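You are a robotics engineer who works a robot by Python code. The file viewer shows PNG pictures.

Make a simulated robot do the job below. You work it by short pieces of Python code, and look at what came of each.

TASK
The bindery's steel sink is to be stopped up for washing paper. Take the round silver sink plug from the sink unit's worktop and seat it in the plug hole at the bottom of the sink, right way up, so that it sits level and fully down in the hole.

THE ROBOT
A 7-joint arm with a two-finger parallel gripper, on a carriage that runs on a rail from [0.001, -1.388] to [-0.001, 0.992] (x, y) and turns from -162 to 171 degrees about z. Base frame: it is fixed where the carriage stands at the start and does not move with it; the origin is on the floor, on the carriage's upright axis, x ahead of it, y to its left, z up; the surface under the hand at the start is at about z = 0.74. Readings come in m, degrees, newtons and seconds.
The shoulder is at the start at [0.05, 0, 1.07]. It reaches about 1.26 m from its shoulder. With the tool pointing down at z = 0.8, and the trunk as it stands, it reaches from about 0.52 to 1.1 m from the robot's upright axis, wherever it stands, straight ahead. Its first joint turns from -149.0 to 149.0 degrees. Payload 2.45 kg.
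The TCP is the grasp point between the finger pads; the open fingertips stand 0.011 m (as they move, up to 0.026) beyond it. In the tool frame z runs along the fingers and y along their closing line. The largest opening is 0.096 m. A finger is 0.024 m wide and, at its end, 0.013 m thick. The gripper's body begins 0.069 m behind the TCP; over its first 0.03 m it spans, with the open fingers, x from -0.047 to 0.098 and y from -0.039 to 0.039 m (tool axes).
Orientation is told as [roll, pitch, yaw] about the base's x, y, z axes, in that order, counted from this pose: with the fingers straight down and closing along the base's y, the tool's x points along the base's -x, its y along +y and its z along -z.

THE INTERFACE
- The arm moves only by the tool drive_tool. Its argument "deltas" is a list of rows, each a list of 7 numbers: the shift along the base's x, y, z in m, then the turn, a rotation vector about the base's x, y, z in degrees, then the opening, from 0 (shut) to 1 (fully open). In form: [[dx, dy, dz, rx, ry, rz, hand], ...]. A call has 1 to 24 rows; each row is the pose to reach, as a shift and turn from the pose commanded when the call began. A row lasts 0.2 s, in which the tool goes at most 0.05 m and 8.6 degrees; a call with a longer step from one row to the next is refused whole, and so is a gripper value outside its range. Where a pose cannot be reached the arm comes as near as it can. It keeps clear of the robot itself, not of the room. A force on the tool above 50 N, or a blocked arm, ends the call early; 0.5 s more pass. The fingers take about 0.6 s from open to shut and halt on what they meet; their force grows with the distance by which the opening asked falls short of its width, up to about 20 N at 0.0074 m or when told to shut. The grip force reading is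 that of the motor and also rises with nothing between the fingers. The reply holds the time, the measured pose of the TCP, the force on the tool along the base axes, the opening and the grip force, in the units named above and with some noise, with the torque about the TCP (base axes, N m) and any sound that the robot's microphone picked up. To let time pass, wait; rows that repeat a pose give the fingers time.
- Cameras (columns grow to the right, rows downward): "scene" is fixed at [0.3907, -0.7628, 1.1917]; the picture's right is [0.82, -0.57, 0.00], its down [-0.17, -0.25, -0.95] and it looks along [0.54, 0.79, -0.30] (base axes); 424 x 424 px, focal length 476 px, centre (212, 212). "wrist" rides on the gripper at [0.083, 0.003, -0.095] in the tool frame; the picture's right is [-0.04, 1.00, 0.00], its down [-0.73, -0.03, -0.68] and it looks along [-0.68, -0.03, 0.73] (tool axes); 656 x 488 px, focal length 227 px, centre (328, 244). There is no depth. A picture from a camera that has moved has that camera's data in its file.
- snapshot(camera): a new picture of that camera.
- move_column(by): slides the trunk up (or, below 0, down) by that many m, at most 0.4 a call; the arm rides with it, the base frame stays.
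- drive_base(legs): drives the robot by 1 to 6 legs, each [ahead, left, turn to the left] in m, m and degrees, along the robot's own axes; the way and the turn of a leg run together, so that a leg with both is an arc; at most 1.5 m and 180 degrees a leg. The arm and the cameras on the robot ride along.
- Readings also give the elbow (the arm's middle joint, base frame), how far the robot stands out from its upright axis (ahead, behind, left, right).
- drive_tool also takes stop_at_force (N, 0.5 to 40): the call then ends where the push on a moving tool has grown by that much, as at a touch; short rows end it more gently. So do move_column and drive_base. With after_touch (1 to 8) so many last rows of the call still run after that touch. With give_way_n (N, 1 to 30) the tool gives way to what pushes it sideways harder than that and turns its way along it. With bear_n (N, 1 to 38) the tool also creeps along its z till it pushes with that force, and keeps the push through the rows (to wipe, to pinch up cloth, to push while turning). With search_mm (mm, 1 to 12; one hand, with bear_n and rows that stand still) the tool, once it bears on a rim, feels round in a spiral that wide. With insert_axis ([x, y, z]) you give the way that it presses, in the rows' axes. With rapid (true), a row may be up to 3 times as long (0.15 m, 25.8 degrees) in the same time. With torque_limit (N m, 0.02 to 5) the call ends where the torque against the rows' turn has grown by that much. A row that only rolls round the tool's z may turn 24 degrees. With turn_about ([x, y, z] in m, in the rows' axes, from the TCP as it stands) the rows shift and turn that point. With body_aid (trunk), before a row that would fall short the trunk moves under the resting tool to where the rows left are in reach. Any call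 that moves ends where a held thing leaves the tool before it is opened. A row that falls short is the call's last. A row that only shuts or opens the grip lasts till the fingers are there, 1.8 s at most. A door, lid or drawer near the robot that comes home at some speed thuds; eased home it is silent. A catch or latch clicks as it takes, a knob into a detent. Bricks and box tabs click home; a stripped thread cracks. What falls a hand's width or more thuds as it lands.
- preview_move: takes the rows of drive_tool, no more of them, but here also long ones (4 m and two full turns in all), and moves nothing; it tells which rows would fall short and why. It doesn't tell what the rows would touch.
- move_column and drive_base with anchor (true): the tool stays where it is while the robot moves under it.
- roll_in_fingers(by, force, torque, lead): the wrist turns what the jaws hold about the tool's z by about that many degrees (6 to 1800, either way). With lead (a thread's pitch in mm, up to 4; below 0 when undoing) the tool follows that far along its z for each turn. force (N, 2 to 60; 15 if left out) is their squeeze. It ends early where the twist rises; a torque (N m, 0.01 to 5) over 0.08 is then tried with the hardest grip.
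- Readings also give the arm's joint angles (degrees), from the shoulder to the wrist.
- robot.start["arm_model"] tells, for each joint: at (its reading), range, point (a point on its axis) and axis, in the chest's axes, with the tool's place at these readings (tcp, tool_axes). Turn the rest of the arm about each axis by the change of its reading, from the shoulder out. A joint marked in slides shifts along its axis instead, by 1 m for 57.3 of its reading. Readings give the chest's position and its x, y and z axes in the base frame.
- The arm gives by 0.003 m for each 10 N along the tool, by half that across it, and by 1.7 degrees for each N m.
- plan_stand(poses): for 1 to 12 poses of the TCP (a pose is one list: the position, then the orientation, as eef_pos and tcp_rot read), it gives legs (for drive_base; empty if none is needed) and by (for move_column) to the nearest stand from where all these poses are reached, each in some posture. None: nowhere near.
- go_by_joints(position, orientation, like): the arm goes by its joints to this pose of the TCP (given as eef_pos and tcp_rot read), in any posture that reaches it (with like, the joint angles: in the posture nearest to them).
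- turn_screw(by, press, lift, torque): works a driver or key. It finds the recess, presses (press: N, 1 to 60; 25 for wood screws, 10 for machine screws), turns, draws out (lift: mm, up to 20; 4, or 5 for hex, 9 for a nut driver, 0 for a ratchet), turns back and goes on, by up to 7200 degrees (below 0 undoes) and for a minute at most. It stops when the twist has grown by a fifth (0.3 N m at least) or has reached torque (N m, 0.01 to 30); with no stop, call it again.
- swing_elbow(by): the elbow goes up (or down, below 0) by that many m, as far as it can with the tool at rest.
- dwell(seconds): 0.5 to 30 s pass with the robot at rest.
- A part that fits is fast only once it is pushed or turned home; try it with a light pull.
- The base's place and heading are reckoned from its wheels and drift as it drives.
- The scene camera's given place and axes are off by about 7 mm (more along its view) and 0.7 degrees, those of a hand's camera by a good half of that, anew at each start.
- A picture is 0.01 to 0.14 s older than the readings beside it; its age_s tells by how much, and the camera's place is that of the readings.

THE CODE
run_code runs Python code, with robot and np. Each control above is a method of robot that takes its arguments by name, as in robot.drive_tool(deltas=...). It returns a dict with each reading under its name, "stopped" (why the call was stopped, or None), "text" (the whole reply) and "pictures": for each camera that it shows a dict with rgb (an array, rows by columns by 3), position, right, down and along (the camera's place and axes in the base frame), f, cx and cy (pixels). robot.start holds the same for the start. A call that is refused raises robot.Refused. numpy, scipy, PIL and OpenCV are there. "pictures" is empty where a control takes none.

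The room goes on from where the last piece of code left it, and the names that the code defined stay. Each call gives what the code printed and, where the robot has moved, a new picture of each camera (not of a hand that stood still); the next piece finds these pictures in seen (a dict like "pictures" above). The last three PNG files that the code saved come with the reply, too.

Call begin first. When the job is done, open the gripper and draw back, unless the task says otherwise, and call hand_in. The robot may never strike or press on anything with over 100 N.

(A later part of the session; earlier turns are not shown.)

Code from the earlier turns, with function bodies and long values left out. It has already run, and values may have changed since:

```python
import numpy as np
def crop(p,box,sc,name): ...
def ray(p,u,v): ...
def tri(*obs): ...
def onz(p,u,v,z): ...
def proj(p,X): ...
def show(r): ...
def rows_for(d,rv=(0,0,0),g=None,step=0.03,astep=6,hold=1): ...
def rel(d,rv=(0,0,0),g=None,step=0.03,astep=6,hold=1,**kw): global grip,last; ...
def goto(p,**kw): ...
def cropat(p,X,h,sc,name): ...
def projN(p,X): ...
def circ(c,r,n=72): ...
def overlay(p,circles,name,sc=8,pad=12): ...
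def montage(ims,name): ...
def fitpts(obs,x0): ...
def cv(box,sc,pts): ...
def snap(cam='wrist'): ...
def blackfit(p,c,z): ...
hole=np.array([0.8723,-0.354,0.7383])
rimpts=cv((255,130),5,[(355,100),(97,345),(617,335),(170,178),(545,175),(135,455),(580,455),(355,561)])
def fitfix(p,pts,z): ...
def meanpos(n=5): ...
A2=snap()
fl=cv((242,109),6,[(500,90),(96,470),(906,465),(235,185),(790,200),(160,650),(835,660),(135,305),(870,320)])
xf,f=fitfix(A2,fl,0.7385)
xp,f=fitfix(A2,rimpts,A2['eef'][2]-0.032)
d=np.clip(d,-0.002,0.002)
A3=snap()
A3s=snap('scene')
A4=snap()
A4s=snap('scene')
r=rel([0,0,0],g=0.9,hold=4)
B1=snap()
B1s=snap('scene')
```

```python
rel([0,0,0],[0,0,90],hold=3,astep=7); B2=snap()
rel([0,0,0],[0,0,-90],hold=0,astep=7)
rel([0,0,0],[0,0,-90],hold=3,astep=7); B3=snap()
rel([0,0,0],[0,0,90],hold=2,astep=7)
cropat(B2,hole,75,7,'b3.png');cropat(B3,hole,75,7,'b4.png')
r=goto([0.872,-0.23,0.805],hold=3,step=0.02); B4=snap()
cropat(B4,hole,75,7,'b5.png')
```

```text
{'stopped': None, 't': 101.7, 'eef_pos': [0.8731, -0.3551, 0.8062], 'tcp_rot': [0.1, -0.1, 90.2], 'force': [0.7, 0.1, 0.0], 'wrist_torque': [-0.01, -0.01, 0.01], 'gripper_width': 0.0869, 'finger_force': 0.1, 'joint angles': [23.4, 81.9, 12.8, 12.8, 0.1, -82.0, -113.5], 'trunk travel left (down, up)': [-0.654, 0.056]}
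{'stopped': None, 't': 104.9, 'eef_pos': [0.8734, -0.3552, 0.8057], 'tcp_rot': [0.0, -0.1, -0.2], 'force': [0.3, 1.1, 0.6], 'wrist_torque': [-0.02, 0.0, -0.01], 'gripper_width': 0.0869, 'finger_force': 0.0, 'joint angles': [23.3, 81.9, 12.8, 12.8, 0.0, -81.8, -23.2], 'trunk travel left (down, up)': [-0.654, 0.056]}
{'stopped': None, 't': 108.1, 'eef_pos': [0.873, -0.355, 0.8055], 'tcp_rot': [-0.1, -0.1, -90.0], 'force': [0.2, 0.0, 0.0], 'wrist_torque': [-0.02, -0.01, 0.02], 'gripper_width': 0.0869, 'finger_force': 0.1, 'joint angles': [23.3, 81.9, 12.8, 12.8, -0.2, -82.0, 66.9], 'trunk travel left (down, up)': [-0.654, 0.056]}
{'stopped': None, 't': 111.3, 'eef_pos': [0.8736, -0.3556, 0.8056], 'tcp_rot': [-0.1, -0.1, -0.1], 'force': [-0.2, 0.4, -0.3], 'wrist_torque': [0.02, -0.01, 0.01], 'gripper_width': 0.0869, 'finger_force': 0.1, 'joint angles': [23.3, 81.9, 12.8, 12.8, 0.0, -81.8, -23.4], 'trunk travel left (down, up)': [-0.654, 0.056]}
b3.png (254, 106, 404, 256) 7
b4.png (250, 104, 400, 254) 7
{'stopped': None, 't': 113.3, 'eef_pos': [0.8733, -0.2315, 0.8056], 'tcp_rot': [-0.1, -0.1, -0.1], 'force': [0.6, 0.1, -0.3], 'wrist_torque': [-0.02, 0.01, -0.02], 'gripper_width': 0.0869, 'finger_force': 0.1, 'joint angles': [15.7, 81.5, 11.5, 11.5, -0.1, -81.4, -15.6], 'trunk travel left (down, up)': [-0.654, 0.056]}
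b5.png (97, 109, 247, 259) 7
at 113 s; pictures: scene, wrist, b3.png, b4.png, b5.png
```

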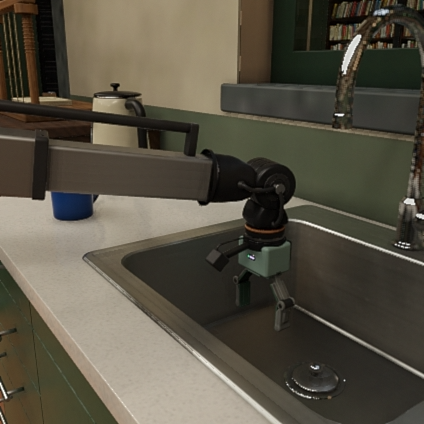

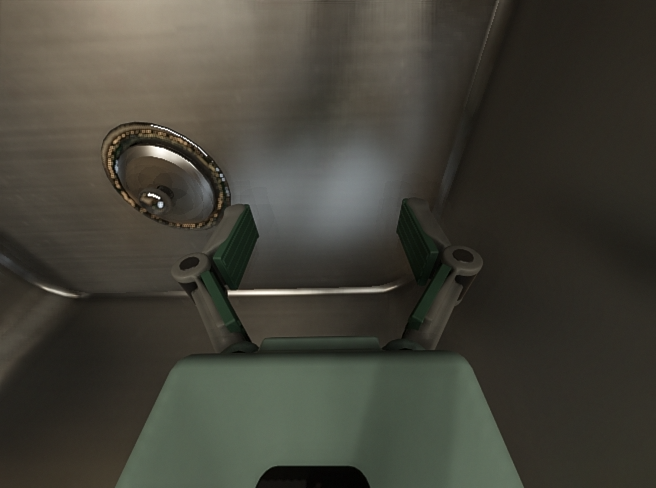

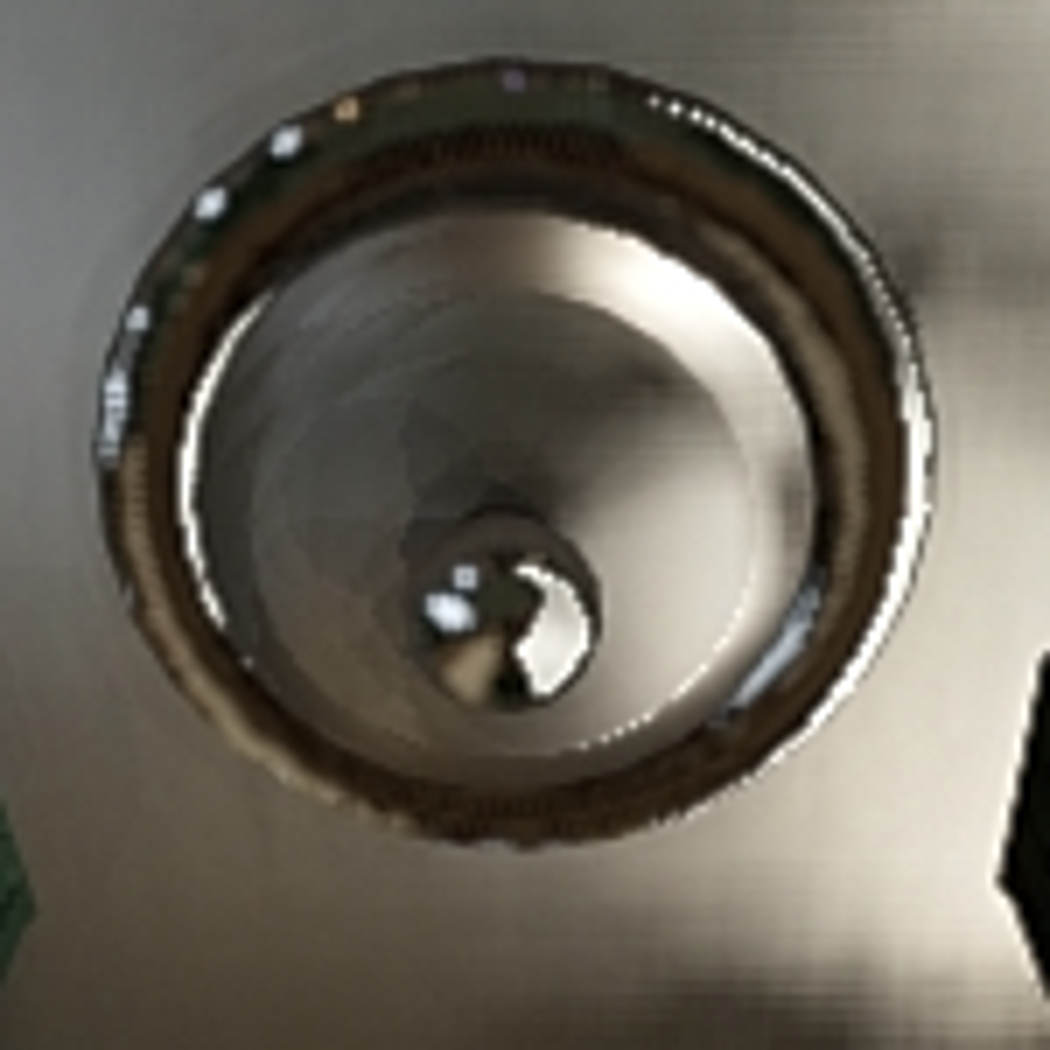

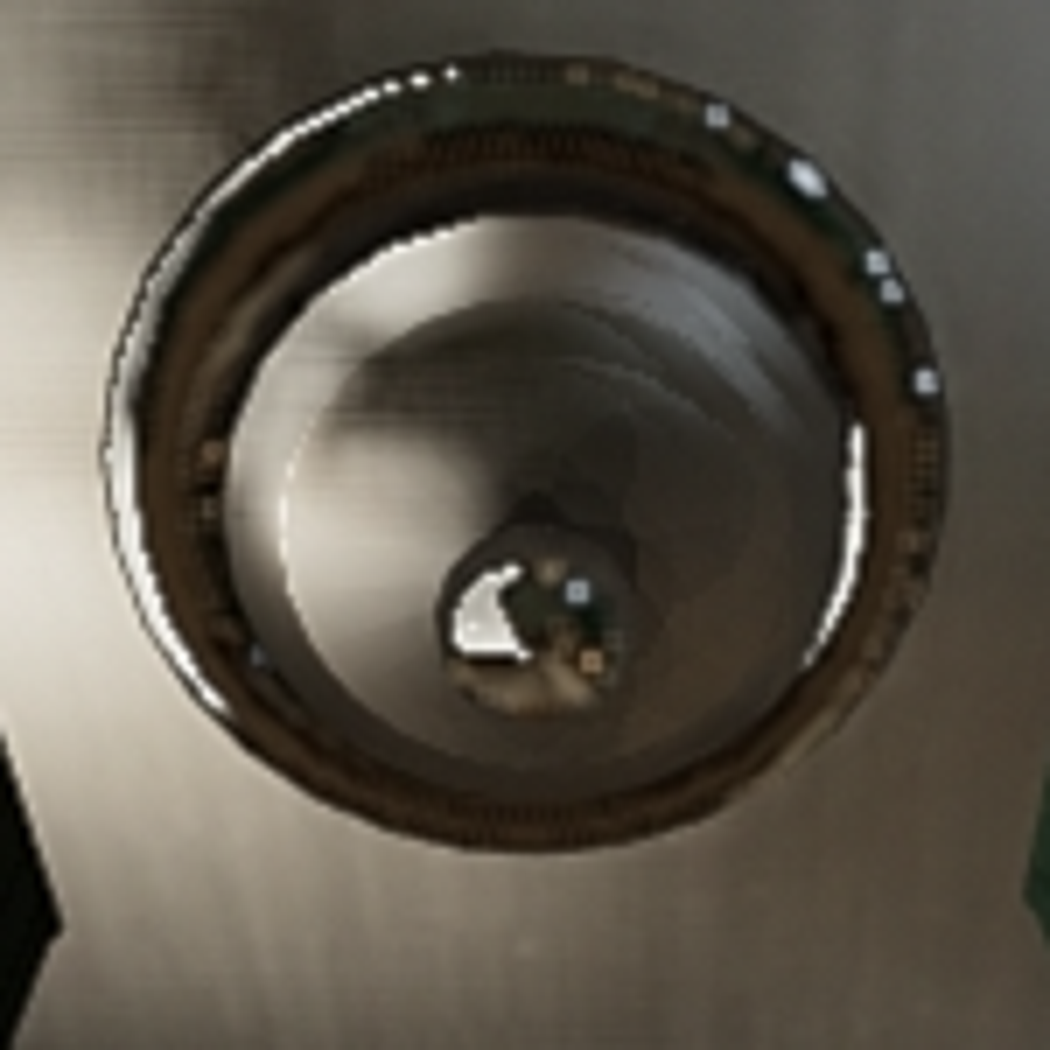

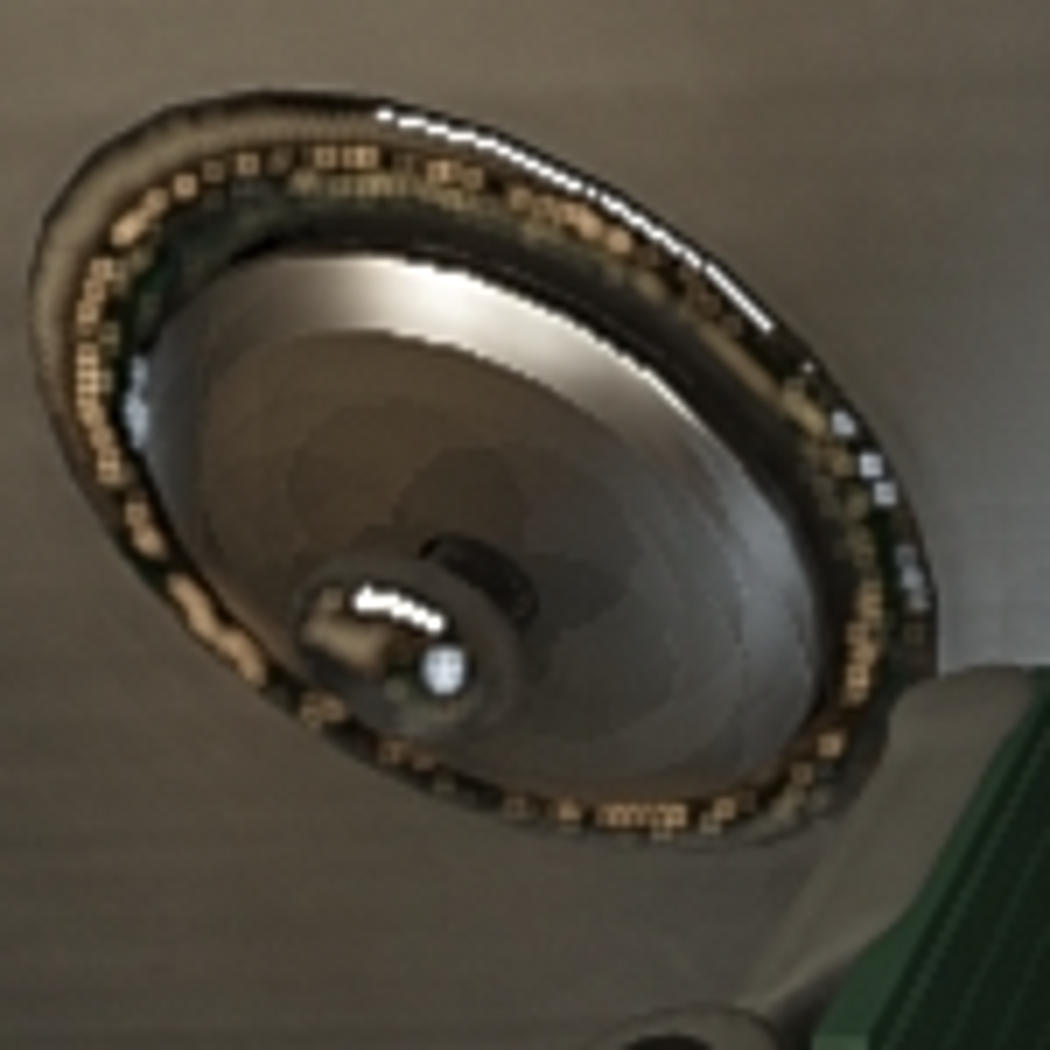

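```python
plateau=[(B1,cv((252,102),7,[(520,308),(268,540),(775,530),(340,375),(700,375)])),
 (B2,cv((254,106),7,[(505,292),(255,520),(757,520),(520,757),(690,690),(690,365)])),
 (B3,cv((250,104),7,[(535,298),(283,525),(340,385),(540,768),(345,690)])),
 (B4,cv((97,109),7,[(350,330),(205,420),(520,378),(745,600),(640,460)]))]
rim=[(B1,cv((252,102),7,[(520,222),(212,510),(835,510),(300,305),(745,305)])),
 (B2,cv((254,106),7,[(505,205),(200,490),(816,490),(500,788),(730,290),(280,290)])),
 (B3,cv((250,104),7,[(535,210),(223,500),(848,500),(535,798),(310,300),(765,300)])),
 (B4,cv((97,109),7,[(310,250),(143,400),(822,640),(620,800),(600,335),(250,630)]))]
flange=[(B1,cv((252,102),7,[(520,55),(100,460),(950,450),(525,858)])),
 (B2,cv((254,106),7,[(510,58),(95,450),(938,450),(520,850)])),
 (B3,cv((250,104),7,[(520,52),(100,460),(950,460),(525,855)])),
 (B4,cv((97,109),7,[(280,88),(28,310),(938,630),(720,850),(620,190),(260,690)]))]
for n,o in (('plug top',plateau),('plug rim',rim),('flange',flange)):
    x,f=fitpts(o,[0.872,-0.354,0.74,0.035]);print(n,x,np.std(f).round(2))
r=goto([0.87,-0.23,1.02],g=1.0,hold=1,step=0.025)
r=goto([0.80,-0.16,1.12],hold=3,step=0.025)
E=snap('scene');crop(E,(0,0,424,424),3,'end.png')
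```

```text
plug top [ 0.8741 -0.3549  0.7456  0.027 ] 0.83
plug rim [ 0.8739 -0.3549  0.7426  0.0339] 0.88
flange [ 0.8728 -0.3545  0.739   0.0458] 0.78
{'stopped': None, 't': 115.6, 'eef_pos': [0.8688, -0.229, 1.0188], 'tcp_rot': [-0.1, -0.1, -0.1], 'force': [1.0, 0.3, -0.1], 'wrist_torque': [-0.03, 0.0, 0.0], 'gripper_width': 0.0954, 'finger_force': 0.0, 'joint angles': [15.6, 95.8, 11.3, 11.3, -0.1, -95.7, -15.6], 'trunk travel left (down, up)': [-0.654, 0.056]}
{'stopped': None, 't': 117.5, 'eef_pos': [0.7996, -0.159, 1.1203], 'tcp_rot': [-0.1, -0.1, -0.1], 'force': [0.3, 0.8, -0.2], 'wrist_torque': [-0.02, -0.02, 0.02], 'gripper_width': 0.0954, 'finger_force': 0.1, 'joint angles': [11.9, 103.7, 9.4, 9.4, -0.1, -103.6, -11.9], 'trunk travel left (down, up)': [-0.654, 0.056]}
at 118 s; pictures: scene, wrist, end.png
```

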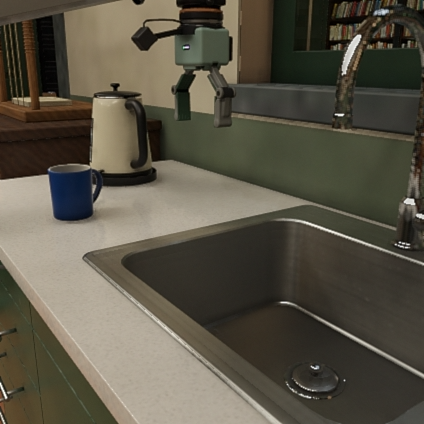

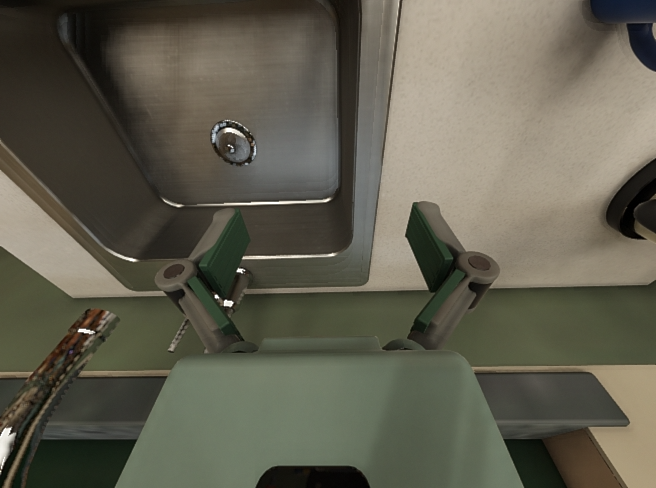

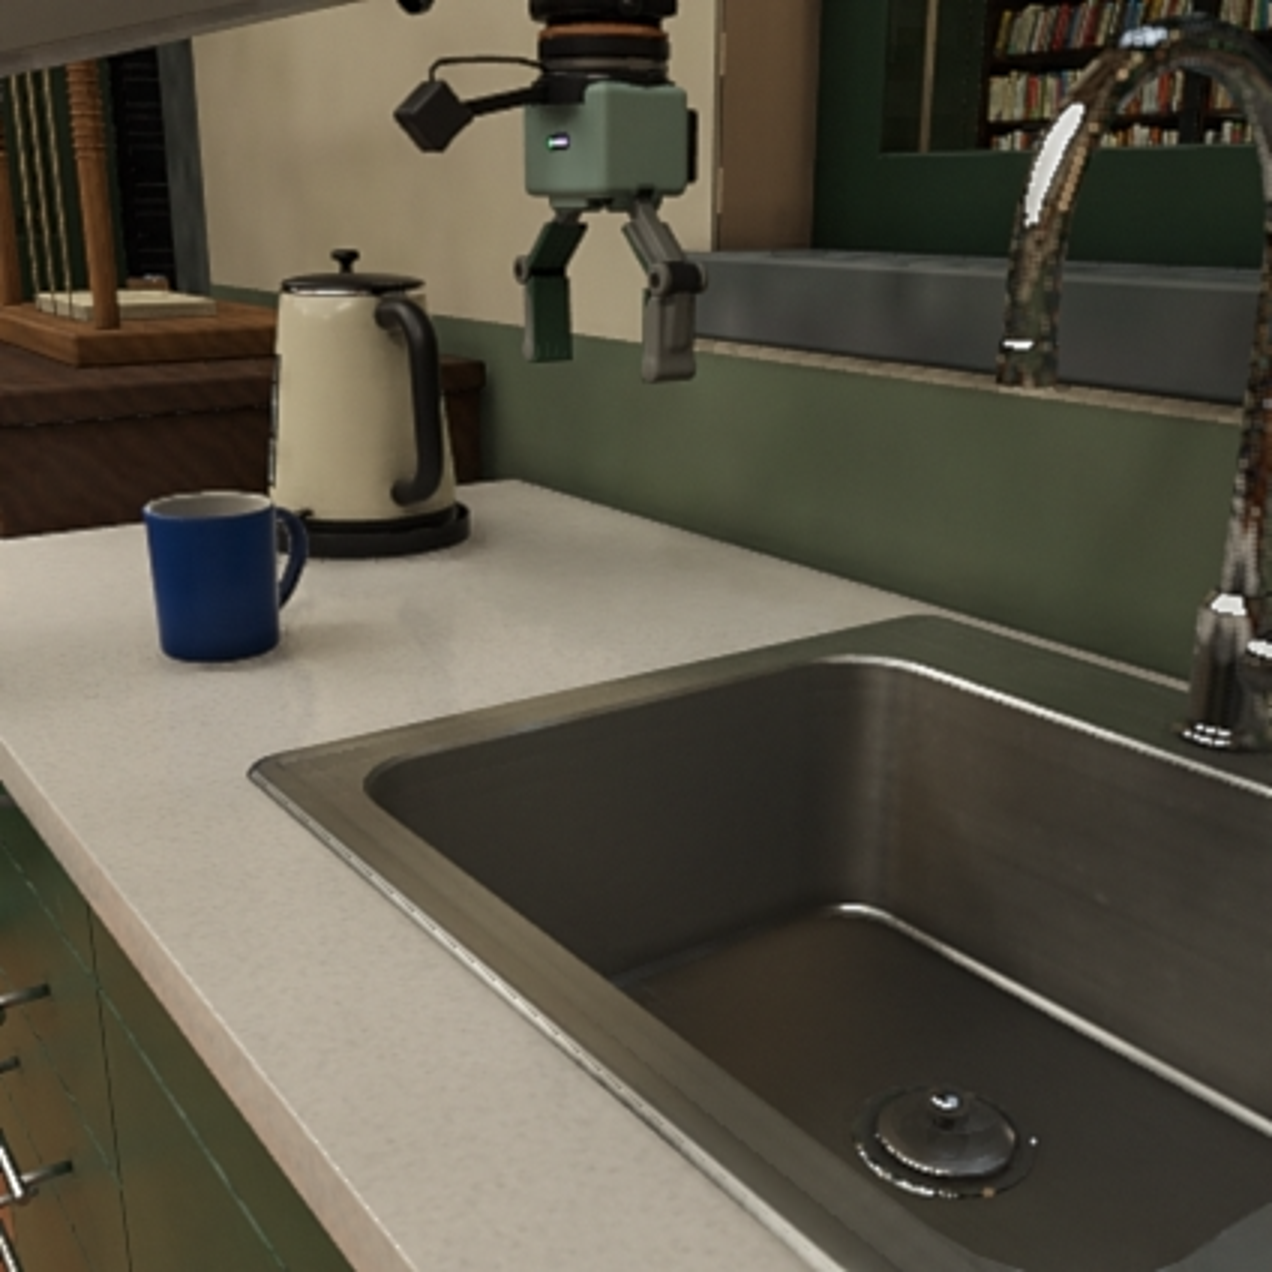

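Request:
hand_in()

```text
Handed in.
```

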